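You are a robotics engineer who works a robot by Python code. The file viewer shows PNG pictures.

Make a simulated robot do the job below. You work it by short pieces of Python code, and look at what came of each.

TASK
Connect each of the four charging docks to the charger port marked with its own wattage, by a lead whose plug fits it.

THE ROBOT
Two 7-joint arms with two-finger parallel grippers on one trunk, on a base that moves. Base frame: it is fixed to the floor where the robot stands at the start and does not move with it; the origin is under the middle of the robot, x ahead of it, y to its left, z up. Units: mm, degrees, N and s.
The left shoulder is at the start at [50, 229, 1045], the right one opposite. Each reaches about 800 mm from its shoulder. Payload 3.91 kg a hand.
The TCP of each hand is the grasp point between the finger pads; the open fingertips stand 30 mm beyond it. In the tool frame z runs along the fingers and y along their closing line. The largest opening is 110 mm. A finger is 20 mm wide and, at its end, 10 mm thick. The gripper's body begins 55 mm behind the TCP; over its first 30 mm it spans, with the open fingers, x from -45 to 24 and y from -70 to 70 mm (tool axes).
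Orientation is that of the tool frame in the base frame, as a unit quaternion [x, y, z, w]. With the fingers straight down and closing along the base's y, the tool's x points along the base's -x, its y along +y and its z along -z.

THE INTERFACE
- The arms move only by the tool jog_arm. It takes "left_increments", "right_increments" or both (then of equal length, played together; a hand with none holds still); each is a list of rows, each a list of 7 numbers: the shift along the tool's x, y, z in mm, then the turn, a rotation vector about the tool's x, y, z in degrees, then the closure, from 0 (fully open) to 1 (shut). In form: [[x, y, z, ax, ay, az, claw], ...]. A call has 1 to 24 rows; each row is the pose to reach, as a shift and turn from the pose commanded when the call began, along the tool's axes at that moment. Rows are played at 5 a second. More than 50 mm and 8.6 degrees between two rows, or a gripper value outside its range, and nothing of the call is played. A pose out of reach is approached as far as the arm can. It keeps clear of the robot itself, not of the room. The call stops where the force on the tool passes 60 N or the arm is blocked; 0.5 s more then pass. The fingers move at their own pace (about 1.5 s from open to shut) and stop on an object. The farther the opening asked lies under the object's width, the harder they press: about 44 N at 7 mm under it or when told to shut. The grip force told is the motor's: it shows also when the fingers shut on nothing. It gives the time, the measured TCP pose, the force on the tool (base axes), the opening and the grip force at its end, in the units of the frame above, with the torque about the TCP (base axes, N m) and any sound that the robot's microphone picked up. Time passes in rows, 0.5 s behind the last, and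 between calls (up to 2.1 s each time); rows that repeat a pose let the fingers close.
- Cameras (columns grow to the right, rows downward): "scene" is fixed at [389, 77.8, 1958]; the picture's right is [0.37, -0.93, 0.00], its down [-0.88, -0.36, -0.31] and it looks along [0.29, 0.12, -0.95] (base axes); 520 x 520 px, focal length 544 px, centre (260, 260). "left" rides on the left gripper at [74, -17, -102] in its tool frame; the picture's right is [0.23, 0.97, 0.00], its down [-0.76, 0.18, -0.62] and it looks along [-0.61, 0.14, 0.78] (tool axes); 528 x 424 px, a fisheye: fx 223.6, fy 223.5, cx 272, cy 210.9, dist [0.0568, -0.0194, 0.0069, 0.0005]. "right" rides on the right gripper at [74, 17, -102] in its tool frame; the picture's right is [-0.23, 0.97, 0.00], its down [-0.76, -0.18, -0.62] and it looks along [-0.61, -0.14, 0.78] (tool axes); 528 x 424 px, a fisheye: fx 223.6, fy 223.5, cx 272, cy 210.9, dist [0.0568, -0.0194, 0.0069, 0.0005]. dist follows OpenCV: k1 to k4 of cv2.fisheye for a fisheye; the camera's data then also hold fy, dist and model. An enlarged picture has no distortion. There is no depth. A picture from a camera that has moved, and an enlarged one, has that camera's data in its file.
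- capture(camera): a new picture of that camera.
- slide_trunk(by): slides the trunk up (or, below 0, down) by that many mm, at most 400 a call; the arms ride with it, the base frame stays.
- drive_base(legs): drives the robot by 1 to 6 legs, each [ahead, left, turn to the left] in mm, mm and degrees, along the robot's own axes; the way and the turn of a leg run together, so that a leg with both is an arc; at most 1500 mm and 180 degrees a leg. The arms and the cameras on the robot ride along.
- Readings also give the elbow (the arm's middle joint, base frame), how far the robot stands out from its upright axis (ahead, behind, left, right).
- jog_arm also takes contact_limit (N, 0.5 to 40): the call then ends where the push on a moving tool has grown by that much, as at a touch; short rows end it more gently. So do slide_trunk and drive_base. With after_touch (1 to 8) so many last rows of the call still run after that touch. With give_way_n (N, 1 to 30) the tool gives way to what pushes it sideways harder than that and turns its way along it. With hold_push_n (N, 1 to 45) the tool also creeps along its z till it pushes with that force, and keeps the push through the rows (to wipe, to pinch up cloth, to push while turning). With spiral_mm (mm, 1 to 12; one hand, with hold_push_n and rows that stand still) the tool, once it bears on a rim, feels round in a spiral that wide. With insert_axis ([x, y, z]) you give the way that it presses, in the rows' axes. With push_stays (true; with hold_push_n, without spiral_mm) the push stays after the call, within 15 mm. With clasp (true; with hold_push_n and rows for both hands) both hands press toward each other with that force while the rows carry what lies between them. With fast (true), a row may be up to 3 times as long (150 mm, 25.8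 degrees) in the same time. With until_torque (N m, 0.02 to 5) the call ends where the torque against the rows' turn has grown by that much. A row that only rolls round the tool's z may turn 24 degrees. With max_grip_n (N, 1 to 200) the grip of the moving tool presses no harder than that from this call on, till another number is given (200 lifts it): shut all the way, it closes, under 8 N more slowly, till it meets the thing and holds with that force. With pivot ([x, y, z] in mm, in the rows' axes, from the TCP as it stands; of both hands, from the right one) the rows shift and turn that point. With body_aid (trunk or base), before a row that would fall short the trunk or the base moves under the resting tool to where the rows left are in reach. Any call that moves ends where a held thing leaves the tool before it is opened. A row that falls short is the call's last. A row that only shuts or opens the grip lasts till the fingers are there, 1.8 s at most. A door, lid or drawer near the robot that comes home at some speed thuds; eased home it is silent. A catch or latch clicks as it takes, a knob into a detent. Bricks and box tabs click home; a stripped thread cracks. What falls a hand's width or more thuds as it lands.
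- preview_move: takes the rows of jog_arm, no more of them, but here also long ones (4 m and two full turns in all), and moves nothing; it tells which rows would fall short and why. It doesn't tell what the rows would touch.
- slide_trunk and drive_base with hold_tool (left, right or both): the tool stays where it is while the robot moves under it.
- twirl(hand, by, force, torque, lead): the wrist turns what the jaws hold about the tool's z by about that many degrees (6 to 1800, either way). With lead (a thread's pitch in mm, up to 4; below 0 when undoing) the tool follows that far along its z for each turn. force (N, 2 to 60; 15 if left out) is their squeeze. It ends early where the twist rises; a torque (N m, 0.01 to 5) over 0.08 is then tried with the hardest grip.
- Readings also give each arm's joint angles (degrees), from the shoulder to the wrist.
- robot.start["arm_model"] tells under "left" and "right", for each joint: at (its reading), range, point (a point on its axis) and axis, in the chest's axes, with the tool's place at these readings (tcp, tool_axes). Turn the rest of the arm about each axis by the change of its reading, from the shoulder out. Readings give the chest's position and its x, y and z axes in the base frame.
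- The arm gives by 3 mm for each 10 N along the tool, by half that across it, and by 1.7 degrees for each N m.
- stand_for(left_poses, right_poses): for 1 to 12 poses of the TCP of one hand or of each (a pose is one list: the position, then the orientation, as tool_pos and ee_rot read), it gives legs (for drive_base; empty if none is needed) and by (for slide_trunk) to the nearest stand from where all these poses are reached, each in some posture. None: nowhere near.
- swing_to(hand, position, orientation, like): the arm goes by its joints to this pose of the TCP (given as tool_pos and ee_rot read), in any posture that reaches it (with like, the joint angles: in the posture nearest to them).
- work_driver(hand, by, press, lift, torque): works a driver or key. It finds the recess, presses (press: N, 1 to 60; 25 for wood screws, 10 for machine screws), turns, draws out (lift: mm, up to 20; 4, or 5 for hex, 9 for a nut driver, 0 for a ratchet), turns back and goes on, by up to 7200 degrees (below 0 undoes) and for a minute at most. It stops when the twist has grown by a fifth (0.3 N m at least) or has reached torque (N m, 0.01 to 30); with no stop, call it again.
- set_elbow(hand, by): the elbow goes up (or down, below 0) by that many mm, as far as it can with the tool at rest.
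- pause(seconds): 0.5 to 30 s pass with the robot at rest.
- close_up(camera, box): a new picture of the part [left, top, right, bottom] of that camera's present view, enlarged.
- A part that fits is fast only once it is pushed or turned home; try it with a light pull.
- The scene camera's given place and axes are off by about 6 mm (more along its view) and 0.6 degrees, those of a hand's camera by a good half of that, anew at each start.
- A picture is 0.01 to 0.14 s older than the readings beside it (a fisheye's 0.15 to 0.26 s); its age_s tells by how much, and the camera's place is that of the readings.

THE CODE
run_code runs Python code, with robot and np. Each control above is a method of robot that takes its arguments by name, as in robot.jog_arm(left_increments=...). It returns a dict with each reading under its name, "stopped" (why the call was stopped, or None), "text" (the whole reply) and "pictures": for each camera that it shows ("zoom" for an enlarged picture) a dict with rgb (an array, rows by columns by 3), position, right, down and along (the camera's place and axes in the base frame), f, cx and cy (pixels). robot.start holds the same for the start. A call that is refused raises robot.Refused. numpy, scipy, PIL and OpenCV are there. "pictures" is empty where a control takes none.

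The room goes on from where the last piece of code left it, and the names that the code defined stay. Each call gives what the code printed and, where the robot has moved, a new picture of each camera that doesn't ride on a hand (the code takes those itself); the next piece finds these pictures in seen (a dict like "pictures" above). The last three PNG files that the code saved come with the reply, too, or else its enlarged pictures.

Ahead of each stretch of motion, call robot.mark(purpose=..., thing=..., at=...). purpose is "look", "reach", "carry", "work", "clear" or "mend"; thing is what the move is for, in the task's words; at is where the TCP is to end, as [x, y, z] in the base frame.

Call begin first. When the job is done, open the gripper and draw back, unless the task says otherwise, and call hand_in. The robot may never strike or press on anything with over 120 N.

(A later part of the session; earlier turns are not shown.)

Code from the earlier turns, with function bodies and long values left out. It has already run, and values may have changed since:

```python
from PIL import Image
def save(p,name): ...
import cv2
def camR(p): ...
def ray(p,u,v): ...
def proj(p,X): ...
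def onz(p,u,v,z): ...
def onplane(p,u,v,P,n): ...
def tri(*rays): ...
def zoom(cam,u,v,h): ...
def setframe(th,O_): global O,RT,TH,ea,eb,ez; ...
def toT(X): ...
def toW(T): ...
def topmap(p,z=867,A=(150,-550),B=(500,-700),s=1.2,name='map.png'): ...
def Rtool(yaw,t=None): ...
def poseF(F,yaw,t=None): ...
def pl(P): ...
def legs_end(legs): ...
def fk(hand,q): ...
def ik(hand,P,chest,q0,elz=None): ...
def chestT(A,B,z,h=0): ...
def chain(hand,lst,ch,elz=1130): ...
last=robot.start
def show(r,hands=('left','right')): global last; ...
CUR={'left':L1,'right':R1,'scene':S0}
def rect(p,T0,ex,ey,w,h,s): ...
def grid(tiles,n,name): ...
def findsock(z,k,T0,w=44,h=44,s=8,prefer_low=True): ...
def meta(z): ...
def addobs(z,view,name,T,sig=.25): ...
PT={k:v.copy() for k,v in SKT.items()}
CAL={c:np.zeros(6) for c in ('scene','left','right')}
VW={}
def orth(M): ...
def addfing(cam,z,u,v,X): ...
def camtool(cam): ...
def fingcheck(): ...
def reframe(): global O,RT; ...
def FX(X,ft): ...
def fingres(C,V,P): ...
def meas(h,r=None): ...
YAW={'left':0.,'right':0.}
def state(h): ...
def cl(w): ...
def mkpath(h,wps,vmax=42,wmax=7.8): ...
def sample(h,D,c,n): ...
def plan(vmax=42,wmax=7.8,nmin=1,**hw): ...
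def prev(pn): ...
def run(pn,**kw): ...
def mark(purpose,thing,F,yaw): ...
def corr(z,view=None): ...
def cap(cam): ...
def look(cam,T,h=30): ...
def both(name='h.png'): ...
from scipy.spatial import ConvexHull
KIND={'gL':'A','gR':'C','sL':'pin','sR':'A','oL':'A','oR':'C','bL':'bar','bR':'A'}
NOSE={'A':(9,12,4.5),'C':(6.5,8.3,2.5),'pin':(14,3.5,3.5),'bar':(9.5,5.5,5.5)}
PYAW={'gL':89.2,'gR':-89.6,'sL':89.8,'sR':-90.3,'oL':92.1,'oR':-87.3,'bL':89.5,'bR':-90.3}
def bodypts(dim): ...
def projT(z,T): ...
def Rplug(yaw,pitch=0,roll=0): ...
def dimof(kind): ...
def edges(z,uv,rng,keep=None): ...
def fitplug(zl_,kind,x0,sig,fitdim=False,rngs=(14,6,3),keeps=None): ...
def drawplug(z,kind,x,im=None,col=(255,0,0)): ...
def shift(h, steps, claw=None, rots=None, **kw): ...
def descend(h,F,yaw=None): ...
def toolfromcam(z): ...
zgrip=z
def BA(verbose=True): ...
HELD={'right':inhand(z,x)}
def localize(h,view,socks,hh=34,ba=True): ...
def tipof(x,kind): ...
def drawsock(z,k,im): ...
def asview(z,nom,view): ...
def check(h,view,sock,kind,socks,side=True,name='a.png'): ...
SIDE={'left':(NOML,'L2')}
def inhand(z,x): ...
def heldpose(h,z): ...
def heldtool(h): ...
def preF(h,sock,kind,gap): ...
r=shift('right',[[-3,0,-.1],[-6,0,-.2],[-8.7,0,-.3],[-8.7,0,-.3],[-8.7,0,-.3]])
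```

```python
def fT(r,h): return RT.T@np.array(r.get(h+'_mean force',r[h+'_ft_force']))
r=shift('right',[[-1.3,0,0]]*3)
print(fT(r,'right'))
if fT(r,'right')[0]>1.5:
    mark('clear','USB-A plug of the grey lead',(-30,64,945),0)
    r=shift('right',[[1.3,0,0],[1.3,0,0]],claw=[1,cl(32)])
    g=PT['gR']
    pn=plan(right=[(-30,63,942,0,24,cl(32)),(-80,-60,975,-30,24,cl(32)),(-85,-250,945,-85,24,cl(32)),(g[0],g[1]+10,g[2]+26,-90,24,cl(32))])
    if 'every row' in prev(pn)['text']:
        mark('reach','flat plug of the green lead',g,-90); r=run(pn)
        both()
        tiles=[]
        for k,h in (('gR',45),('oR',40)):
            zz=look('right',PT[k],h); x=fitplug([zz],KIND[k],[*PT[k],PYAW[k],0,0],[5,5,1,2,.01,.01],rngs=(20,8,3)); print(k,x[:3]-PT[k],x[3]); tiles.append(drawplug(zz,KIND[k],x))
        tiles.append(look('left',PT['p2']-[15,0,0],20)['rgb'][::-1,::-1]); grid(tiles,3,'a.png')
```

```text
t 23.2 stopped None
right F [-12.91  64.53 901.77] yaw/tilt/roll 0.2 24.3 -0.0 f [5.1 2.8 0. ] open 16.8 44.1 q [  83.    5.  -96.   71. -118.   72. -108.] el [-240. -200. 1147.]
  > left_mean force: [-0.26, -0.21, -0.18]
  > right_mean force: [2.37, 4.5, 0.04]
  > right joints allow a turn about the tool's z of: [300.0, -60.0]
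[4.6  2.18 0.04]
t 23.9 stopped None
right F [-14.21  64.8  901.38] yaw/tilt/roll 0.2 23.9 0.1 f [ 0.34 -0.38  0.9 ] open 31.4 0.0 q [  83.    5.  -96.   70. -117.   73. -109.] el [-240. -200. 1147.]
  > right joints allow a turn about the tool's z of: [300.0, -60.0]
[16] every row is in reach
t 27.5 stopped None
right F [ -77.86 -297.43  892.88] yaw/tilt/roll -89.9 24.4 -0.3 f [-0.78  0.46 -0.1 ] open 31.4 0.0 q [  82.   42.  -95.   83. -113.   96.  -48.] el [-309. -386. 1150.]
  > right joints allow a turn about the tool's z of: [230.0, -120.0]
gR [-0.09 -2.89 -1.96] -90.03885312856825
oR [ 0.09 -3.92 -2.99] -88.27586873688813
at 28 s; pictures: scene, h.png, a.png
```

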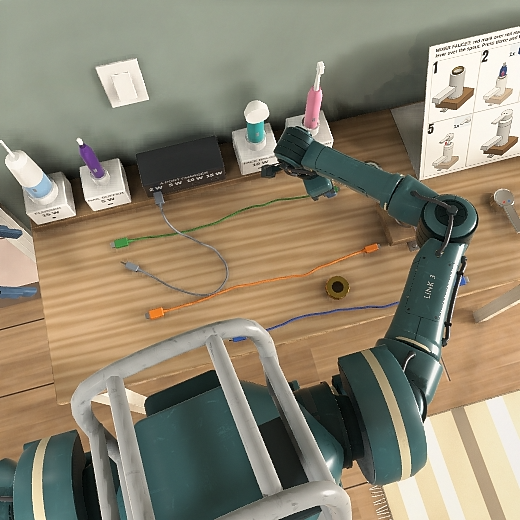

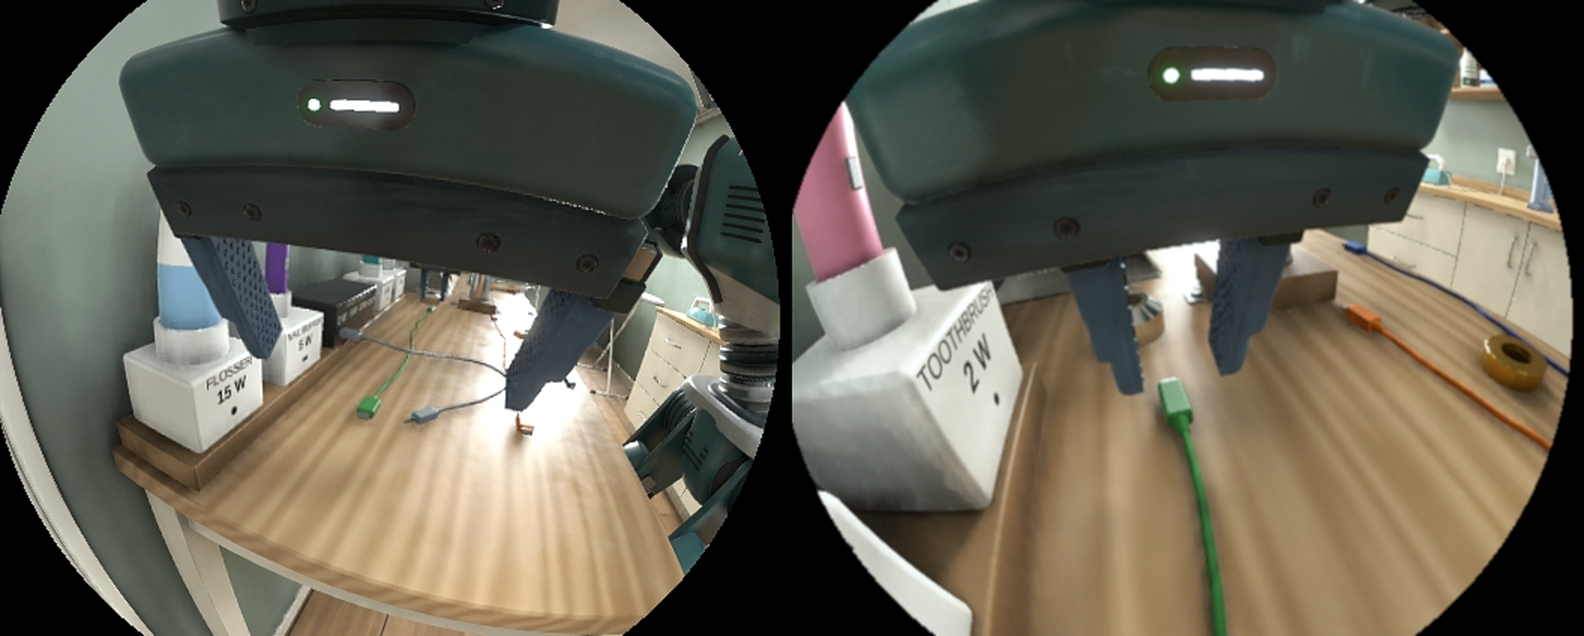

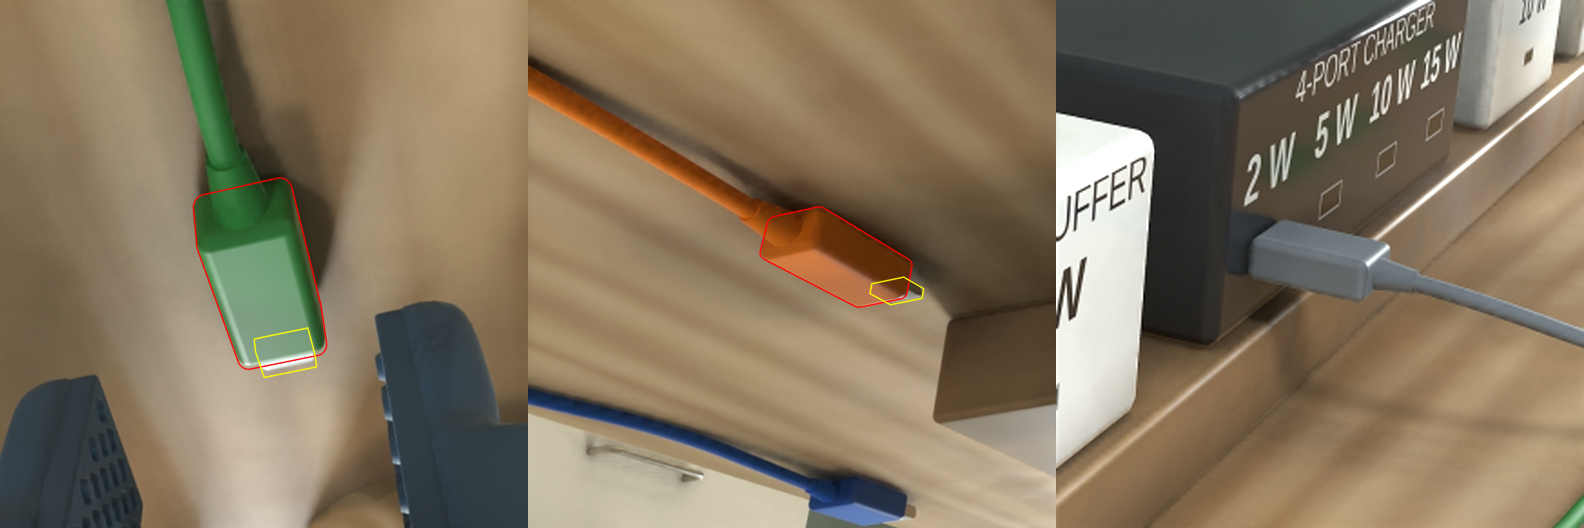

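```python
def plugobs(h,view,ks):
    for k,hh in ks:
        zz=look(h,PT[k],hh); x=fitplug([zz],KIND[k],[*PT[k],PYAW[k],0,0],[5,5,2,2,.01,.01],rngs=(20,8,3)); addobs(zz,view,k,x[:3],.15); print(k,x[:3]-PT[k],x[3])
localize('right','R9',['tb']); plugobs('right','R9',[('gR',45),('oR',40)]); BA(False)
Fc=toolfromcam(corr(CUR['right'],'R9'))[0]; print(Fc,state('right'),VW['R9'],PT['gR'],PT['ftip'])
def descend(h,d,dy=0):
    d=np.array(d,float); L=np.linalg.norm(d)
    fr=list(np.linspace(0,(L-4)/L,int((L-4)/5)+2)[1:])+[(L-1.5)/L,1]; YAW[h]+=dy
    return shift(h,[[d[0]*min(1,f*1.3),d[1]*min(1,f*1.3),d[2]*f] for f in fr],rots=[[0,0,dy*min(1,f*1.5)] for f in fr],pivot=[0,0,30],contact_limit=5)
print('last grip F rel. plug',toolfromcam(corr(zgrip,'R3'))[0]-PT['sR'])
d=PT['gR']+[0,0.5,-1.0]-Fc; print(d)
```

```text
R9 tb [ 0.   -4.38 -3.88] 0.98
rms 0.39198937599355216 [('R2', 'tb', 0.9), ('R1', 'fl', 0.9), ('S', 'oR', 0.8), ('L1', 'sL', 0.7)]
R9 [ 1.74  0.3  -0.68 -0.    0.02  0.01]
gR [ 0.25 -2.73 -2.6 ] -90.0123091832021
oR [-0.85 -5.19 -3.88] -87.75470333536481
rms 0.41143916989010526 [('R2', 'oR', 1.0), ('R9', 'oR', 0.9), ('R2', 'tb', 0.9), ('R1', 'fl', 0.8)]
[ -77.16 -294.5   895.79] [ -77.86 -297.43  892.88  -89.94   24.42    0.71] [-0.08  1.14 -4.47 -0.   -0.04  0.05] [ -75.51 -306.35  865.69] [ 0.23  9.64 26.89]
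last grip F rel. plug [ 0.04  0.62 -1.2 ]
[  1.65 -11.35 -31.1 ]
at 28 s; pictures: 171_zoom.png, 172_zoom.png, 173_zoom.png
```

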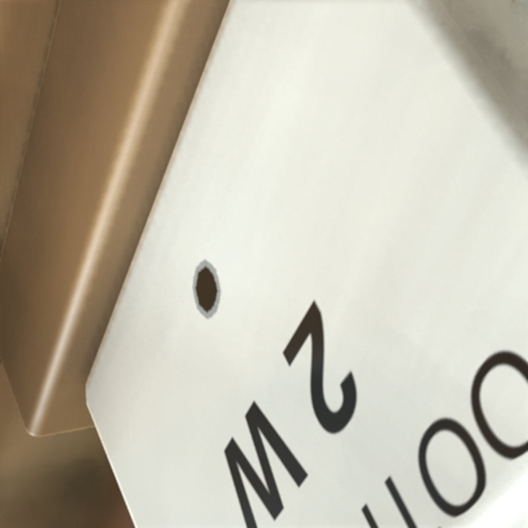

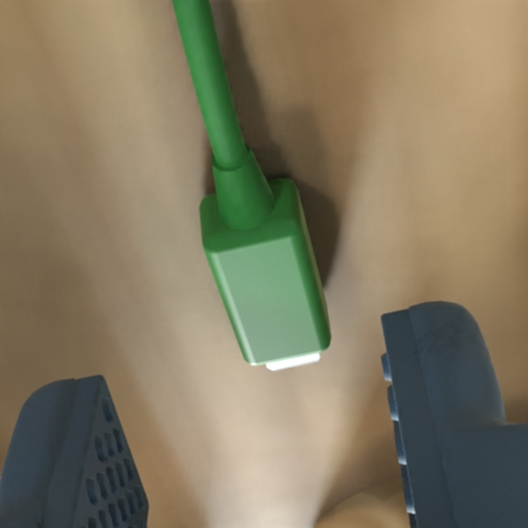

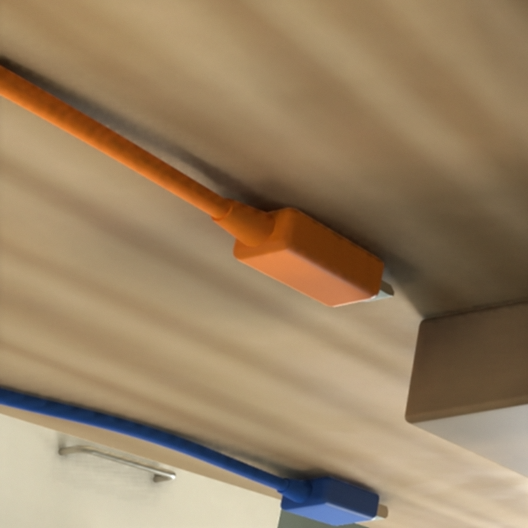

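```python
r=descend('right',d+[0,0.5,0.8])
cap('right'); localize('right','R10',['tb']); plugobs('right','R10',[('gR',45),('oR',40)]); BA(False)
Fc=toolfromcam(corr(CUR['right'],'R10'))[0]; print(Fc,state('right'),VW['R10'],VW['R9'],PT['gR'],Fc-PT['gR'])
z=corr(look('right',PT['gR'],45),'R10'); cap('left'); zb=asview(look('left',PT['gR'],20),*SIDE['left'])
grid([drawplug(z,'C',[*PT['gR'],-90,0,0])[::-1,::-1],zb['rgb'][::-1,::-1]],2,'a.png')
```

```text
t 29.4 stopped None
right F [ -74.1  -307.81  864.68] yaw/tilt/roll -89.8 24.4 -0.3 f [-0.28 -0.04  0.3 ] open 31.4 0.0 q [  79.   42.  -96.   80. -114.   92.  -49.] el [-310. -386. 1140.]
  > right joints allow a turn about the tool's z of: [230.0, -120.0]
R10 tb [ 0.    1.12 -1.  ] 0.98
rms 0.41047688723535775 [('R2', 'oR', 1.0), ('R2', 'tb', 0.9), ('R9', 'oR', 0.9), ('R1', 'fl', 0.8)]
R10 [ 0.07  1.2   0.06 -0.01  0.    0.01]
gR [-0.04  0.62 -0.76] -89.7214827093348
oR [-1.89 -1.07 -1.63] -87.44729646326998
rms 0.4226411436854411 [('R2', 'tb', 1.1), ('R9', 'gR', 1.1), ('R2', 'oR', 0.9), ('R1', 'fl', 0.8)]
[ -73.86 -306.96  865.22] [ -74.1  -307.81  864.68  -89.82   24.38    0.71] [0.16 1.07 0.19 0.01 0.   0.03] [-0.12  0.99 -4.65 -0.01 -0.03  0.03] [ -75.51 -306.25  865.63] [ 1.65 -0.71 -0.41]
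at 29 s; pictures: scene, a.png
```

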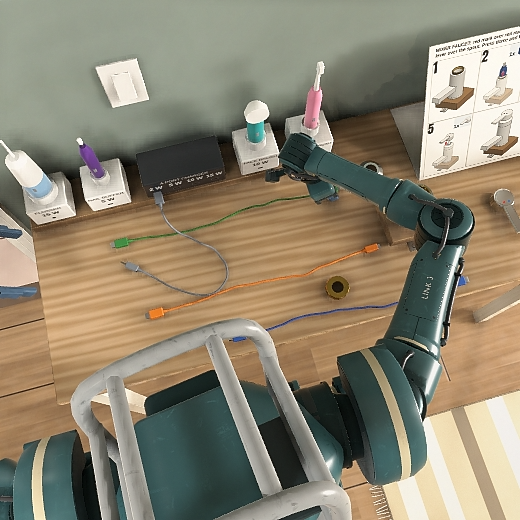

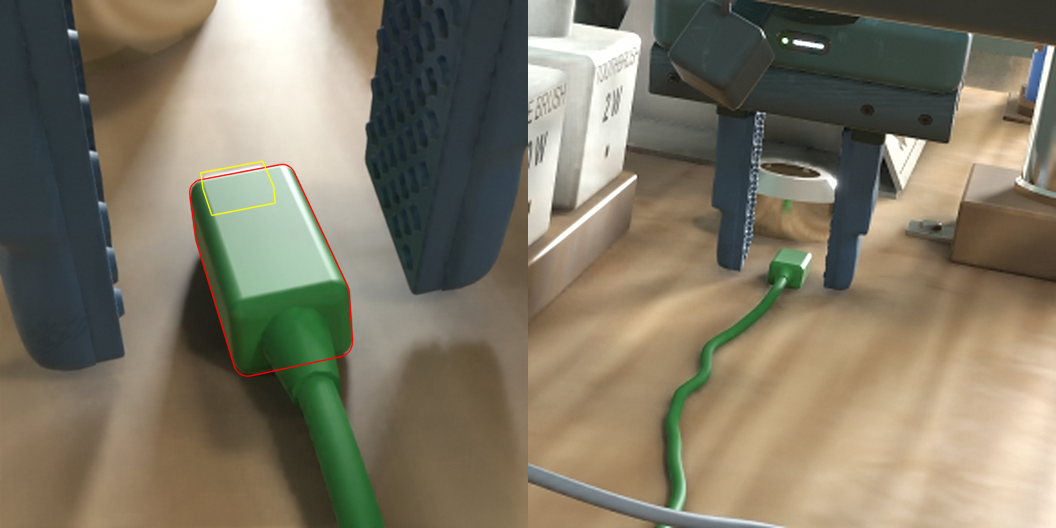

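```python
r=shift('right',[[-1.0,.6,-.7]]*2+[[-1.0,.6,-.7]],claw=[cl(26),1,1])
cap('right'); localize('right','R11',['tb']); plugobs('right','R11',[('oR',40)]); BA(False)
z=corr(look('right',PT['gR'],45),'R11'); Fc,Rc=toolfromcam(z); print(Fc,Fc-PT['gR'])
def gripkeep(h,z,kind):
    F,R=toolfromcam(z); w=dimof(kind)[1]/2-1.6; sy=1 if h=='right' else -1
    P=np.array([[a,sy*b,c] for a in(-10.5,10.5) for b in(w,w+14) for c in(-2,-50)])@R.T+F
    uv=projT(z,P); hull=uv[ConvexHull(uv).vertices].astype(np.float32)
    return lambda p: cv2.pointPolygonTest(hull,(float(p[0]),float(p[1])),False)<0
def fitheld(h,z,kind,zc,zs=.01):
    F,R=toolfromcam(z); yaw=np.degrees(np.arctan2(-R[0,1],R[1,1]))
    x=fitplug([z],kind,[F[0],F[1],zc,yaw,0,np.degrees(np.arcsin(R[2,1]))],[5,5,zs,.3,.01,.01],rngs=(16,8,5,3),keeps=[gripkeep(h,z,kind)])
    HELD[h]=inhand(z,x); print('held',x[:6],heldtool(h)); return x
x=fitheld('right',z,'C',PT['gR'][2]); print(x[:3]-PT['gR'])
Image.fromarray(drawplug(z,'C',x)[::-1,::-1]).save('a.png')
```

```text
t 30.3 stopped None
right F [ -73.83 -306.38  863.35] yaw/tilt/roll -89.8 24.3 -0.1 f [1.8 1.4 2.7] open 12.4 43.8 q [  79.   42.  -96.   80. -114.   92.  -48.] el [-310. -386. 1140.]
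  > left_mean force: [0.42, 0.5, -0.39]
  > right_mean force: [0.61, 1.11, 1.98]
  > right joints allow a turn about the tool's z of: [230.0, -120.0]
R11 tb [ 0.   -0.12 -0.25] 0.98
rms 0.42059795822039114 [('R2', 'tb', 1.1), ('R9', 'gR', 1.1), ('R2', 'oR', 0.9), ('R1', 'fl', 0.8)]
R11 [ 0.09  0.13 -0.05 -0.    0.    0.  ]
oR [-2.45 -1.1  -0.48] -87.59392408069687
rms 0.42084610795470234 [('R2', 'tb', 1.2), ('R9', 'gR', 1.1), ('R2', 'oR', 0.9), ('R1', 'fl', 0.9)]
[ -74.54 -306.15  863.78] [ 1.05 -0.05 -1.9 ]
held [ -74.59 -306.56  865.68  -89.58   -0.     -0.02] [-1.15 -0.04 -1.56]
[ 1.01 -0.46 -0.  ]
at 30 s; pictures: scene, a.png
```

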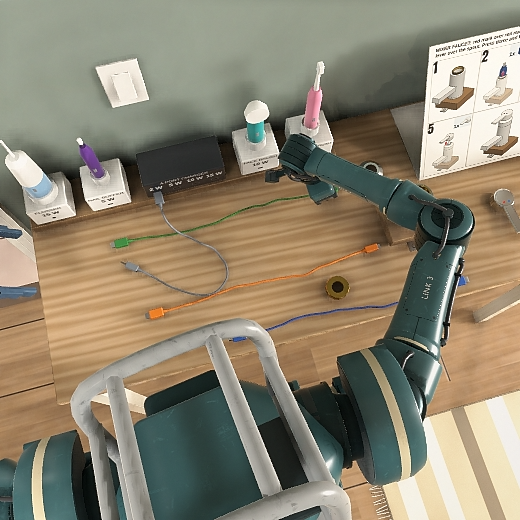

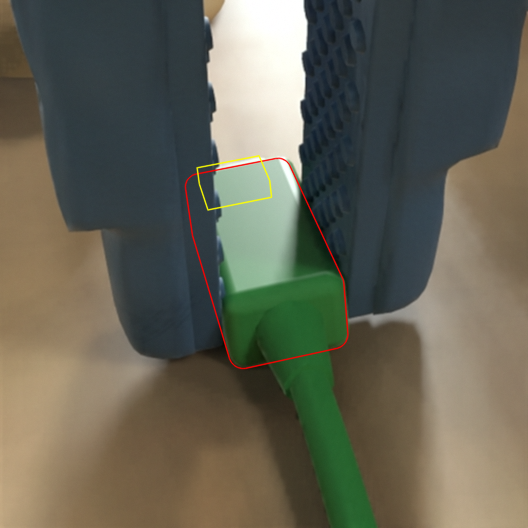

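```python
NOSE['C']=(6.2,8.3,2.5)
F=preF('right','fb','C',4.5); print(F)
pn=plan(vmax=30,right=[(-77,-300,893,-83,24,1),(-68,-240,915,-35,24,1),(-45,-178,908,-3,24,1),(*F,0,24,1)])
if 'every row' in prev(pn)['text']:
    mark('carry','flat plug of the green lead to the face brush dock (10 W)',F,0)
    r=run(pn)
    both()
    x,zz=check('right','R12','fb','C',['p10','p15','tb'])
```

```text
[ -24.72 -163.81  901.84]
[15] every row is in reach
t 33.7 stopped None
right F [ -24.33 -164.77  903.27] yaw/tilt/roll -0.0 23.9 0.1 f [ 0.22 -0.04 -0.7 ] open 12.5 44.0 q [  84.   42.  -98.   94. -116.   65. -120.] el [-307. -386. 1167.]
  > right joints allow a turn about the tool's z of: [330.0, -50.0]
R12 p10 [ 0.    1.25 -0.62] 0.91
R12 p15 [ 0.   1.5 -0.5] 0.89
R12 tb [0.   5.   1.25] 0.99
rms 0.4449578478768643 [('R2', 'tb', 1.3), ('R9', 'gR', 1.1), ('R12', 'tb', 1.1), ('R12', 'p15', 1.0)]
R12 [-2.31  0.37 -1.55  0.01 -0.05  0.29]
F [ -27.93 -166.16  902.58] plug [ -27.84 -166.22  905.02   -0.11   -0.43    0.4 ] tip-sock [-7.96 -2.77  0.63]
at 34 s; pictures: scene, h.png, a.png
```

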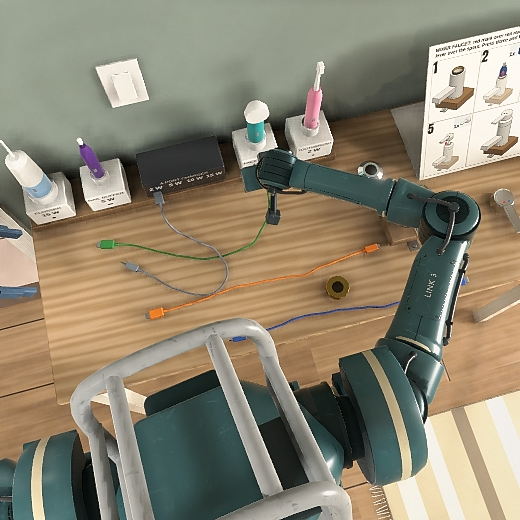

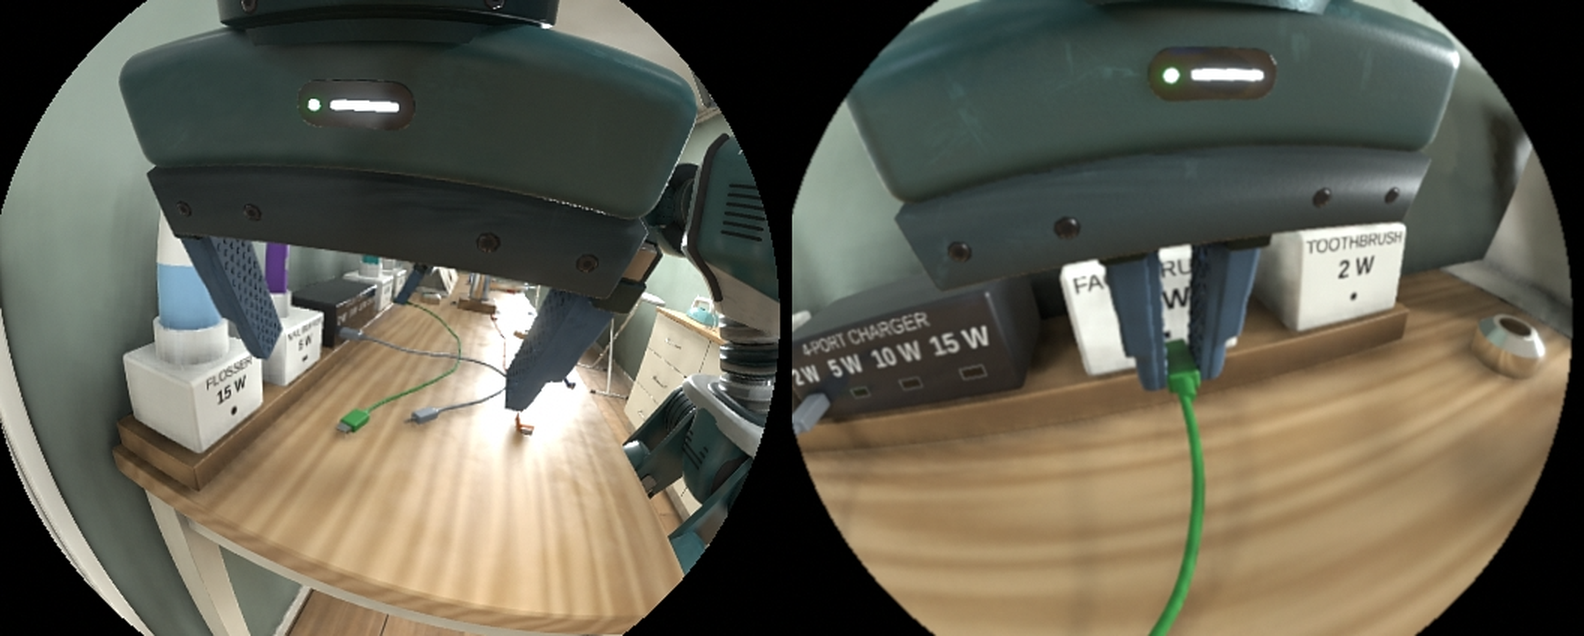

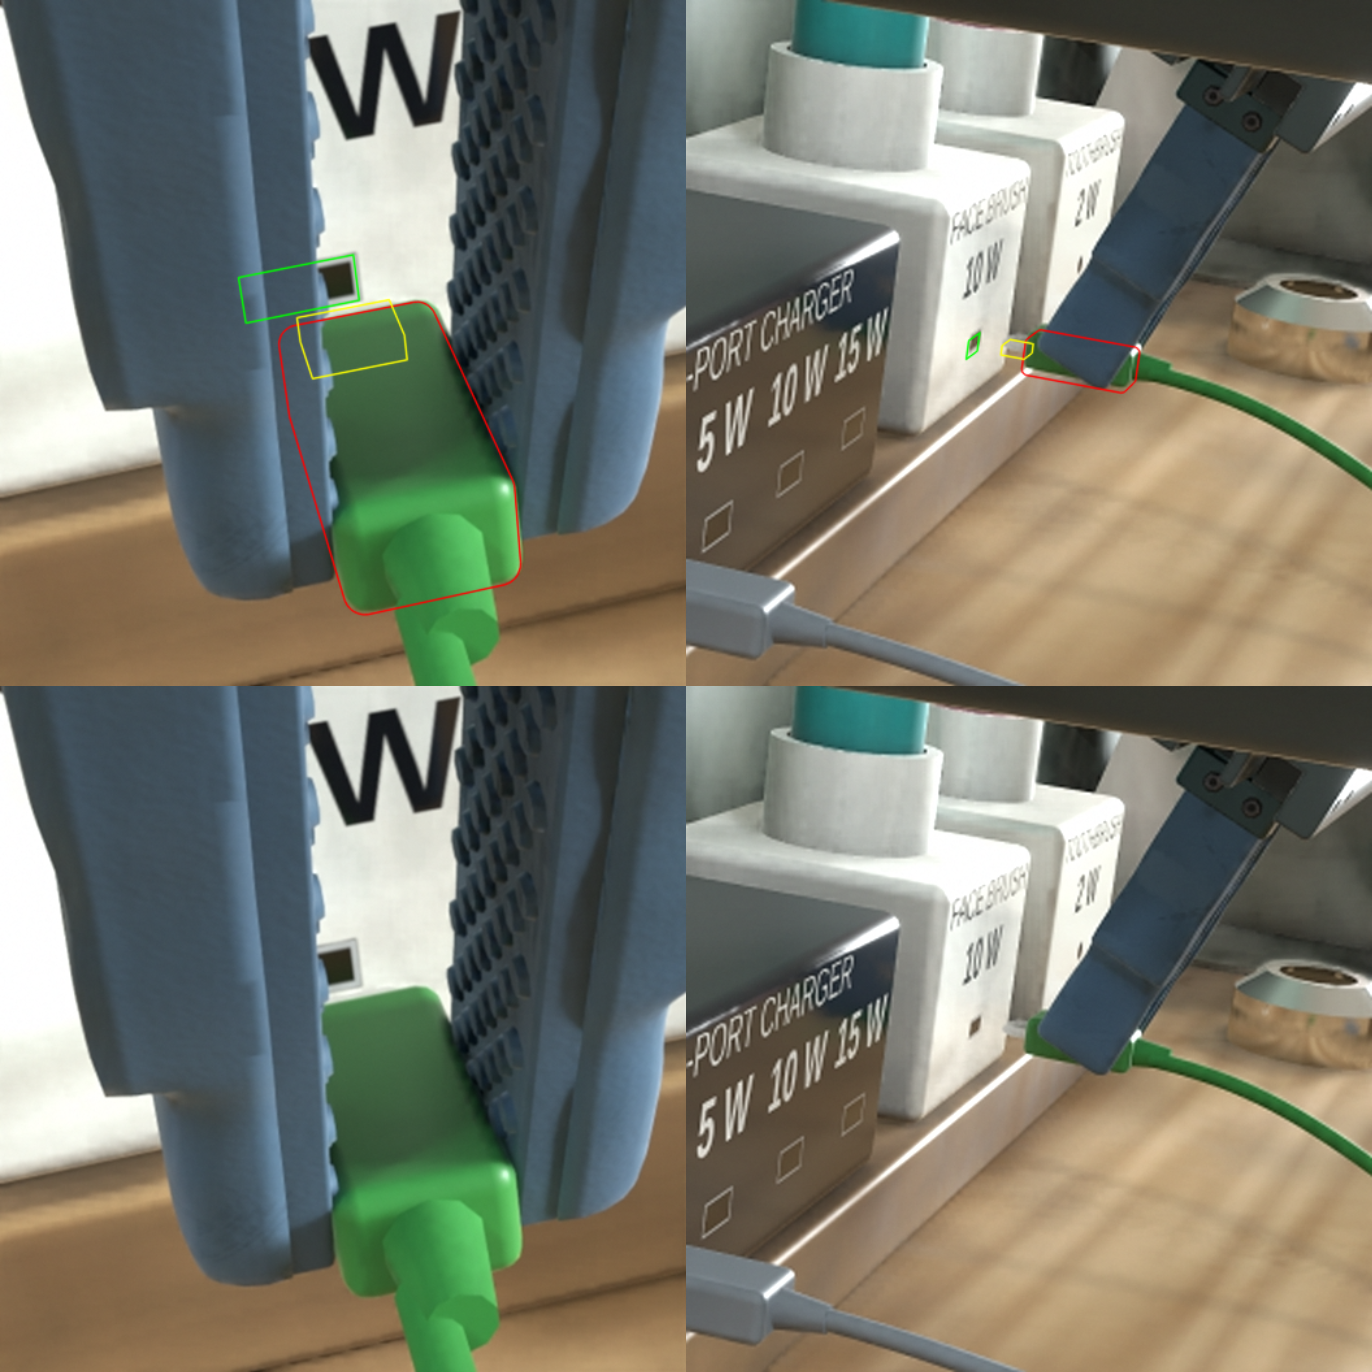

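```python
VSIG=np.array([1.3,1.3,1.3,.15,.15,.15]); BA(False); print(VW['R12'],CAL['right'],PT['ftip'])
def sidekeep(za,zb,kind):
    F,R=toolfromcam(za); w=dimof(kind)[1]/2-1.5; sy=np.sign((toT(zb['position'])-F)@R[:,1])
    P=np.array([[a,sy*b,c] for a in(-11.5,11.5) for b in(w,w+12) for c in(-1,-60)]+[[a,-sy*w,c] for a in(-11,11) for c in(-12,-60)])@R.T+F
    uv=projT(zb,P); hull=uv[ConvexHull(uv).vertices].astype(np.float32)
    return lambda p: cv2.pointPolygonTest(hull,(float(p[0]),float(p[1])),False)<0
def joint(h,za,zb,sock,kind,name='a.png'):
    T,m=findsock(zb,sock,PT[sock],30,20); print('side sock res',T-PT[sock],m)
    if m>.8 and np.linalg.norm(T-PT[sock])<2.5: zb=dict(zb); zb['position']=zb['position']-RT@(T-PT[sock])
    x0=heldpose(h,za); print('pred',x0,tipof(x0,kind)-PT[sock])
    x=fitplug([za,zb],kind,x0,[2,2,2,.3,1,.2],rngs=(7,4,3),keeps=[gripkeep(h,za,kind),sidekeep(za,zb,kind)])
    print('joint',x[:6],'tip-sock',tipof(x,kind)-PT[sock]); t=[]
    for z,hw in ((za,200),(zb,100)):
        u,v=np.clip(projT(z,(x[:3]*2+PT[sock])/3)[0].astype(int),hw,528-hw); s=400/hw
        z2_=dict(z); z2_['rgb']=cv2.resize(z['rgb'][v-hw:v+hw,u-hw:u+hw],(800,800),interpolation=cv2.INTER_CUBIC); z2_['f']=z['f']*s; z2_['cx']=(z['cx']-u+hw)*s; z2_['cy']=(z['cy']-v+hw)*s
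        t.append(drawsock(z2_,sock,drawplug(z2_,kind,x))[::-1,::-1])
    grid(t,2,name); return x
x=joint('right',corr(zz[0],'R12'),corr(zz[1],'L2'),'fb','C')
```

```text
rms 0.3329575336250109 [('R9', 'gR', 0.9), ('R12', 'p15', 0.7), ('L1', 'sL', 0.7), ('R7', 'p10', 0.7)]
[-2.06  0.27 -1.72  0.01 -0.14  0.31] [ 0.13 -0.61  2.76  0.12  0.19  0.13] [ 0.14  9.63 26.57]
side sock res [ 0.   -2.    1.12] 0.9561132788658142
pred [ -27.83 -166.17  904.85   -0.22   -0.41    0.38] [-8.   -2.64  0.6 ]
joint [ -27.92 -166.32  905.09   -0.34   -0.73    0.37] tip-sock [-8.09 -2.83  0.73]
at 34 s; pictures: a.png
```

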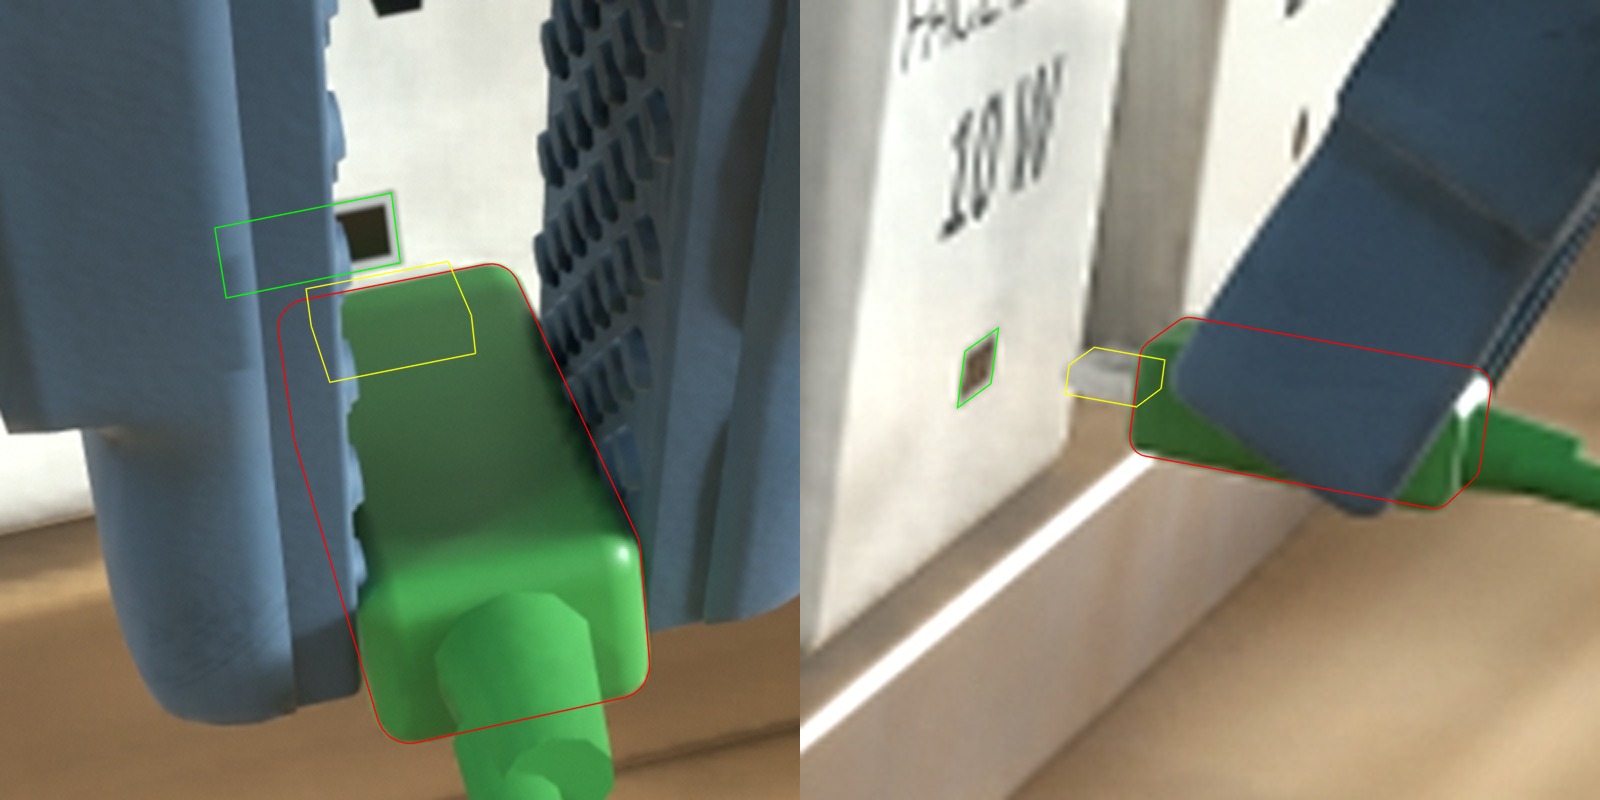

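```python
HELD['right']=inhand(corr(zz[0],'R12'),x)
def align(h,x,sock,kind,gap):
    e=tipof(x,kind)-PT[sock]; d=np.array([-gap,0,0])-e; rv=np.array([-x[5],x[4],-x[3]])
    pv=np.array([0,0,30])+heldtool(h)+(RT.T@Rtool(0)).T@[13.9+NOSE[kind][0],0,0]
    return shift(h,[d*.6,d],rots=[rv*.6,rv],pivot=list(map(float,pv)))
def check1(h,view,sock,kind,socks,name='a.png'):
    cap(h); localize(h,view,socks); za=corr(look(h,PT[sock]-[10,0,0],36),view); x=heldpose(h,za)
    print('F',toolfromcam(za)[0],'plug',x,'tip-sock',tipof(x,kind)-PT[sock])
    t=[drawsock(za,sock,drawplug(za,kind,x))[::-1,::-1],za['rgb'][::-1,::-1]]
    o='left' if h=='right' else 'right'; cap(o); t.append(look(o,PT[sock]-[15,0,0],20)['rgb'][::-1,::-1])
    grid(t,3,name); return x,za
mark('work','push the green flat plug into the face brush dock',preF('right','fb','C',-6.2),0)
r=align('right',x,'fb','C',1.8)
x,za=check1('right','R13','fb','C',['p5','p10','p15','tb'])
```

```text
t 34.4 stopped None
right F [ -19.51 -161.89  902.71] yaw/tilt/roll -0.3 25.0 -0.1 f [-1.6 -1.3  1.2] open 12.4 43.5 q [  84.   42.  -98.   93. -117.   65. -120.] el [-306. -386. 1164.]
  > right joints allow a turn about the tool's z of: [330.0, -50.0]
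R13 p5 [ 0.   -0.38 -0.12] 0.92
R13 p10 [0. 0. 0.] 0.9
R13 p15 [0.   0.25 0.25] 0.88
R13 tb [0. 2. 1.] 0.99
rms 0.3341931976264494 [('R9', 'gR', 0.9), ('R12', 'p15', 0.8), ('L1', 'sL', 0.7), ('R7', 'p10', 0.7)]
R13 [-0.91 -0.11 -0.76  0.04  0.02  0.16]
F [ -20.75 -162.45  900.83] plug [ -20.72 -162.65  903.59   -0.09    0.37   -0.04] tip-sock [-0.9   0.77 -0.63]
at 34 s; pictures: scene, a.png
```

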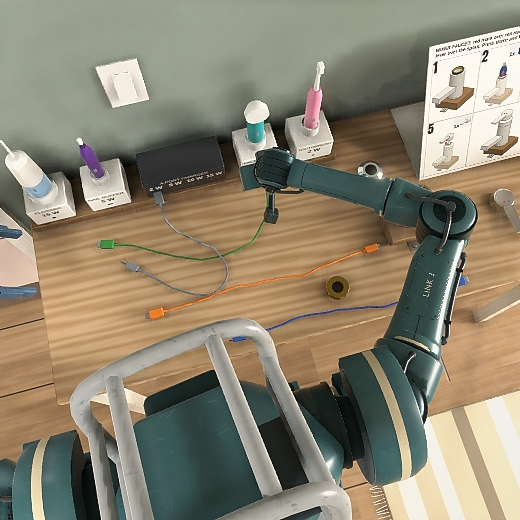

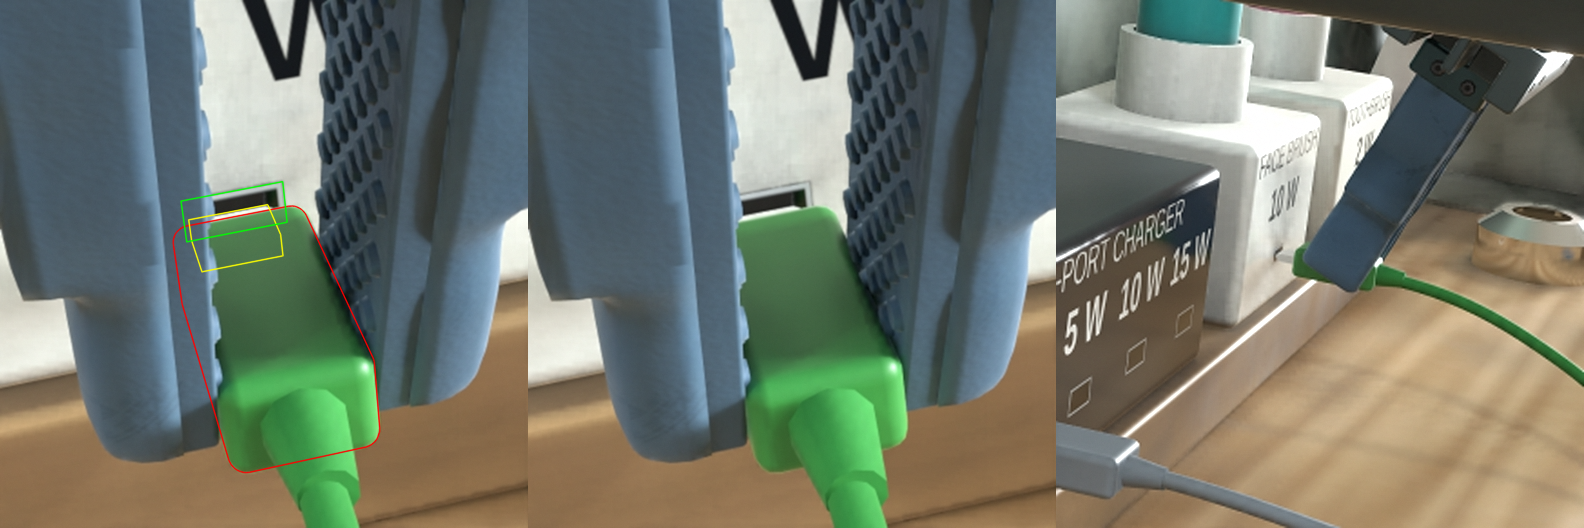

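```python
def push(h,x,sock,kind,extra=7.,lim=18,trim=(0,0)):
    e=tipof(x,kind)-PT[sock]; tot=-e[0]+NOSE[kind][0]+extra
    a=list(np.arange(max(0,-e[0]-1.2),-e[0]+2.5,1.)); a+=list(np.linspace(a[-1],tot,int((tot-a[-1])/1.5)+2)[1:])
    return shift(h,[[t,-e[1]+trim[0],-e[2]+trim[1]] for t in a],contact_limit=lim)
r=push('right',x,'fb','C',trim=(.1,0))
x,za=check1('right','R14','fb','C',['p5','p10','p15','tb'])
```

```text
t 37.0 stopped None
right F [ -12.36 -163.13  902.79] yaw/tilt/roll -0.3 24.0 -0.4 f [-16.98  -3.13   2.4 ] open 12.4 44.1 q [  84.   40.  -98.   90. -115.   65. -122.] el [-298. -378. 1162.]
  > right joints allow a turn about the tool's z of: [330.0, -50.0]
  > heard: snap
R14 p5 [0.   0.62 0.38] 0.92
R14 p10 [0.   0.62 0.38] 0.93
R14 p15 [0.   0.5  0.38] 0.92
R14 tb [0.   0.   0.38] 0.98
rms 0.3287819554744253 [('R9', 'gR', 0.9), ('R12', 'p15', 0.8), ('L1', 'sL', 0.7), ('R7', 'p10', 0.7)]
R14 [-0.28 -0.26  0.51  0.01  0.   -0.  ]
F [ -13.27 -162.6   901.5 ] plug [ -13.18 -162.79  904.25   -0.22   -0.8    -0.41] tip-sock [ 6.68  0.55 -0.43]
at 37 s; pictures: scene, a.png
```

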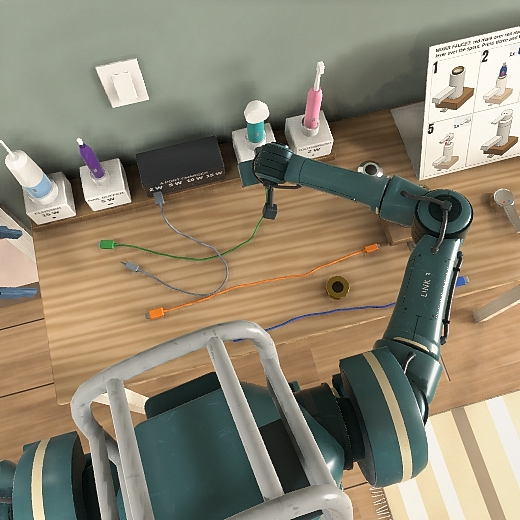

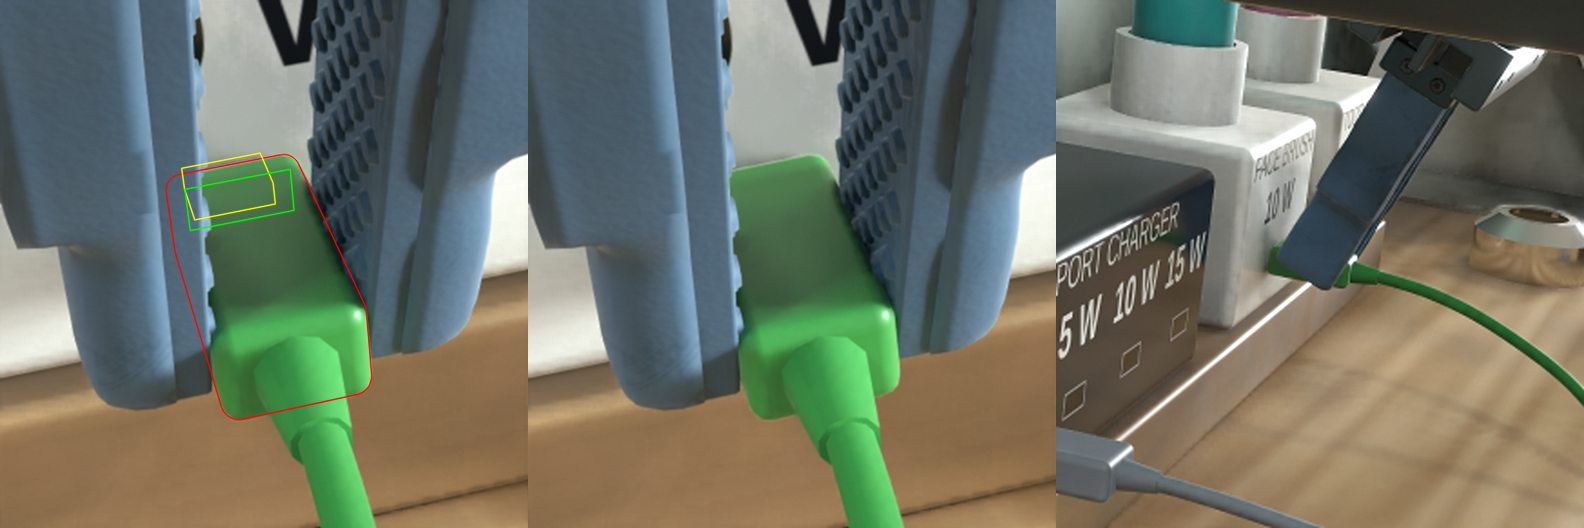

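```python
def pulltest(h,k=.42,extra=1.2):
    b=-fT(last,h)[0]*k+extra
    r=shift(h,[[-b*.5,0,0]]+[[-b,0,0]]*3); f=fT(r,h); print('pull',b,f); return f
f=pulltest('right')
x,za=check1('right','R15','fb','C',['p5','p10','p15','tb'])
cap('scene'); tiles=[]; NOW={}
for k,uv,yaw in (('sL',(134,266),47),('gL',(106,244.5),72),('oL',(154,314),90)):
    T=toT(onz(CUR['scene'],*uv,865.8)); z=look('scene',T,22)
    x=fitplug([z],KIND[k],[*T,yaw,0,0],[5,5,.01,10,.01,.01],rngs=(25,14,6,3)); print(k,x); NOW[k]=x; tiles.append(drawplug(z,KIND[k],x))
grid(tiles,3,'b.png'); topmap(CUR['scene'],865);
```

```text
t 38.0 stopped None
right F [ -12.32 -163.22  902.58] yaw/tilt/roll -0.0 24.9 -0.3 f [-1.36 -1.98  1.  ] open 12.4 44.0 q [  84.   41.  -98.   92. -116.   65. -121.] el [-303. -380. 1163.]
  > left_mean force: [0.2, -0.15, -0.49]
  > right_mean force: [0.5, -2.62, 0.07]
  > right joints allow a turn about the tool's z of: [330.0, -50.0]
pull 8.332169624240127 [-1.17 -2.4   0.07]
R15 p5 [ 0.   -0.12 -0.38] 0.93
R15 p10 [ 0.   -0.25 -0.38] 0.93
R15 p15 [ 0.   -0.25 -0.38] 0.91
R15 tb [ 0.   -0.38 -0.5 ] 0.99
rms 0.32388755996694474 [('R9', 'gR', 0.9), ('R12', 'p15', 0.8), ('L1', 'sL', 0.7), ('R7', 'p10', 0.7)]
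R15 [ 0.33  0.26 -0.14 -0.02 -0.01 -0.02]
F [ -13.28 -162.8   901.23] plug [ -13.22 -162.99  903.96   -0.04    0.12   -0.26] tip-sock [ 6.63  0.44 -0.33]
sL [-135.86  154.52  865.8    51.01   -0.      0.     27.8    13.4    10.  ]
gL [-72.32 196.45 865.8   72.97  -0.    -0.    27.8   17.8   10.  ]
oL [-247.87  125.25  865.8    90.91   -0.     -0.     27.8    17.8    10.  ]
at 38 s; pictures: scene, a.png, b.png, map.png
```

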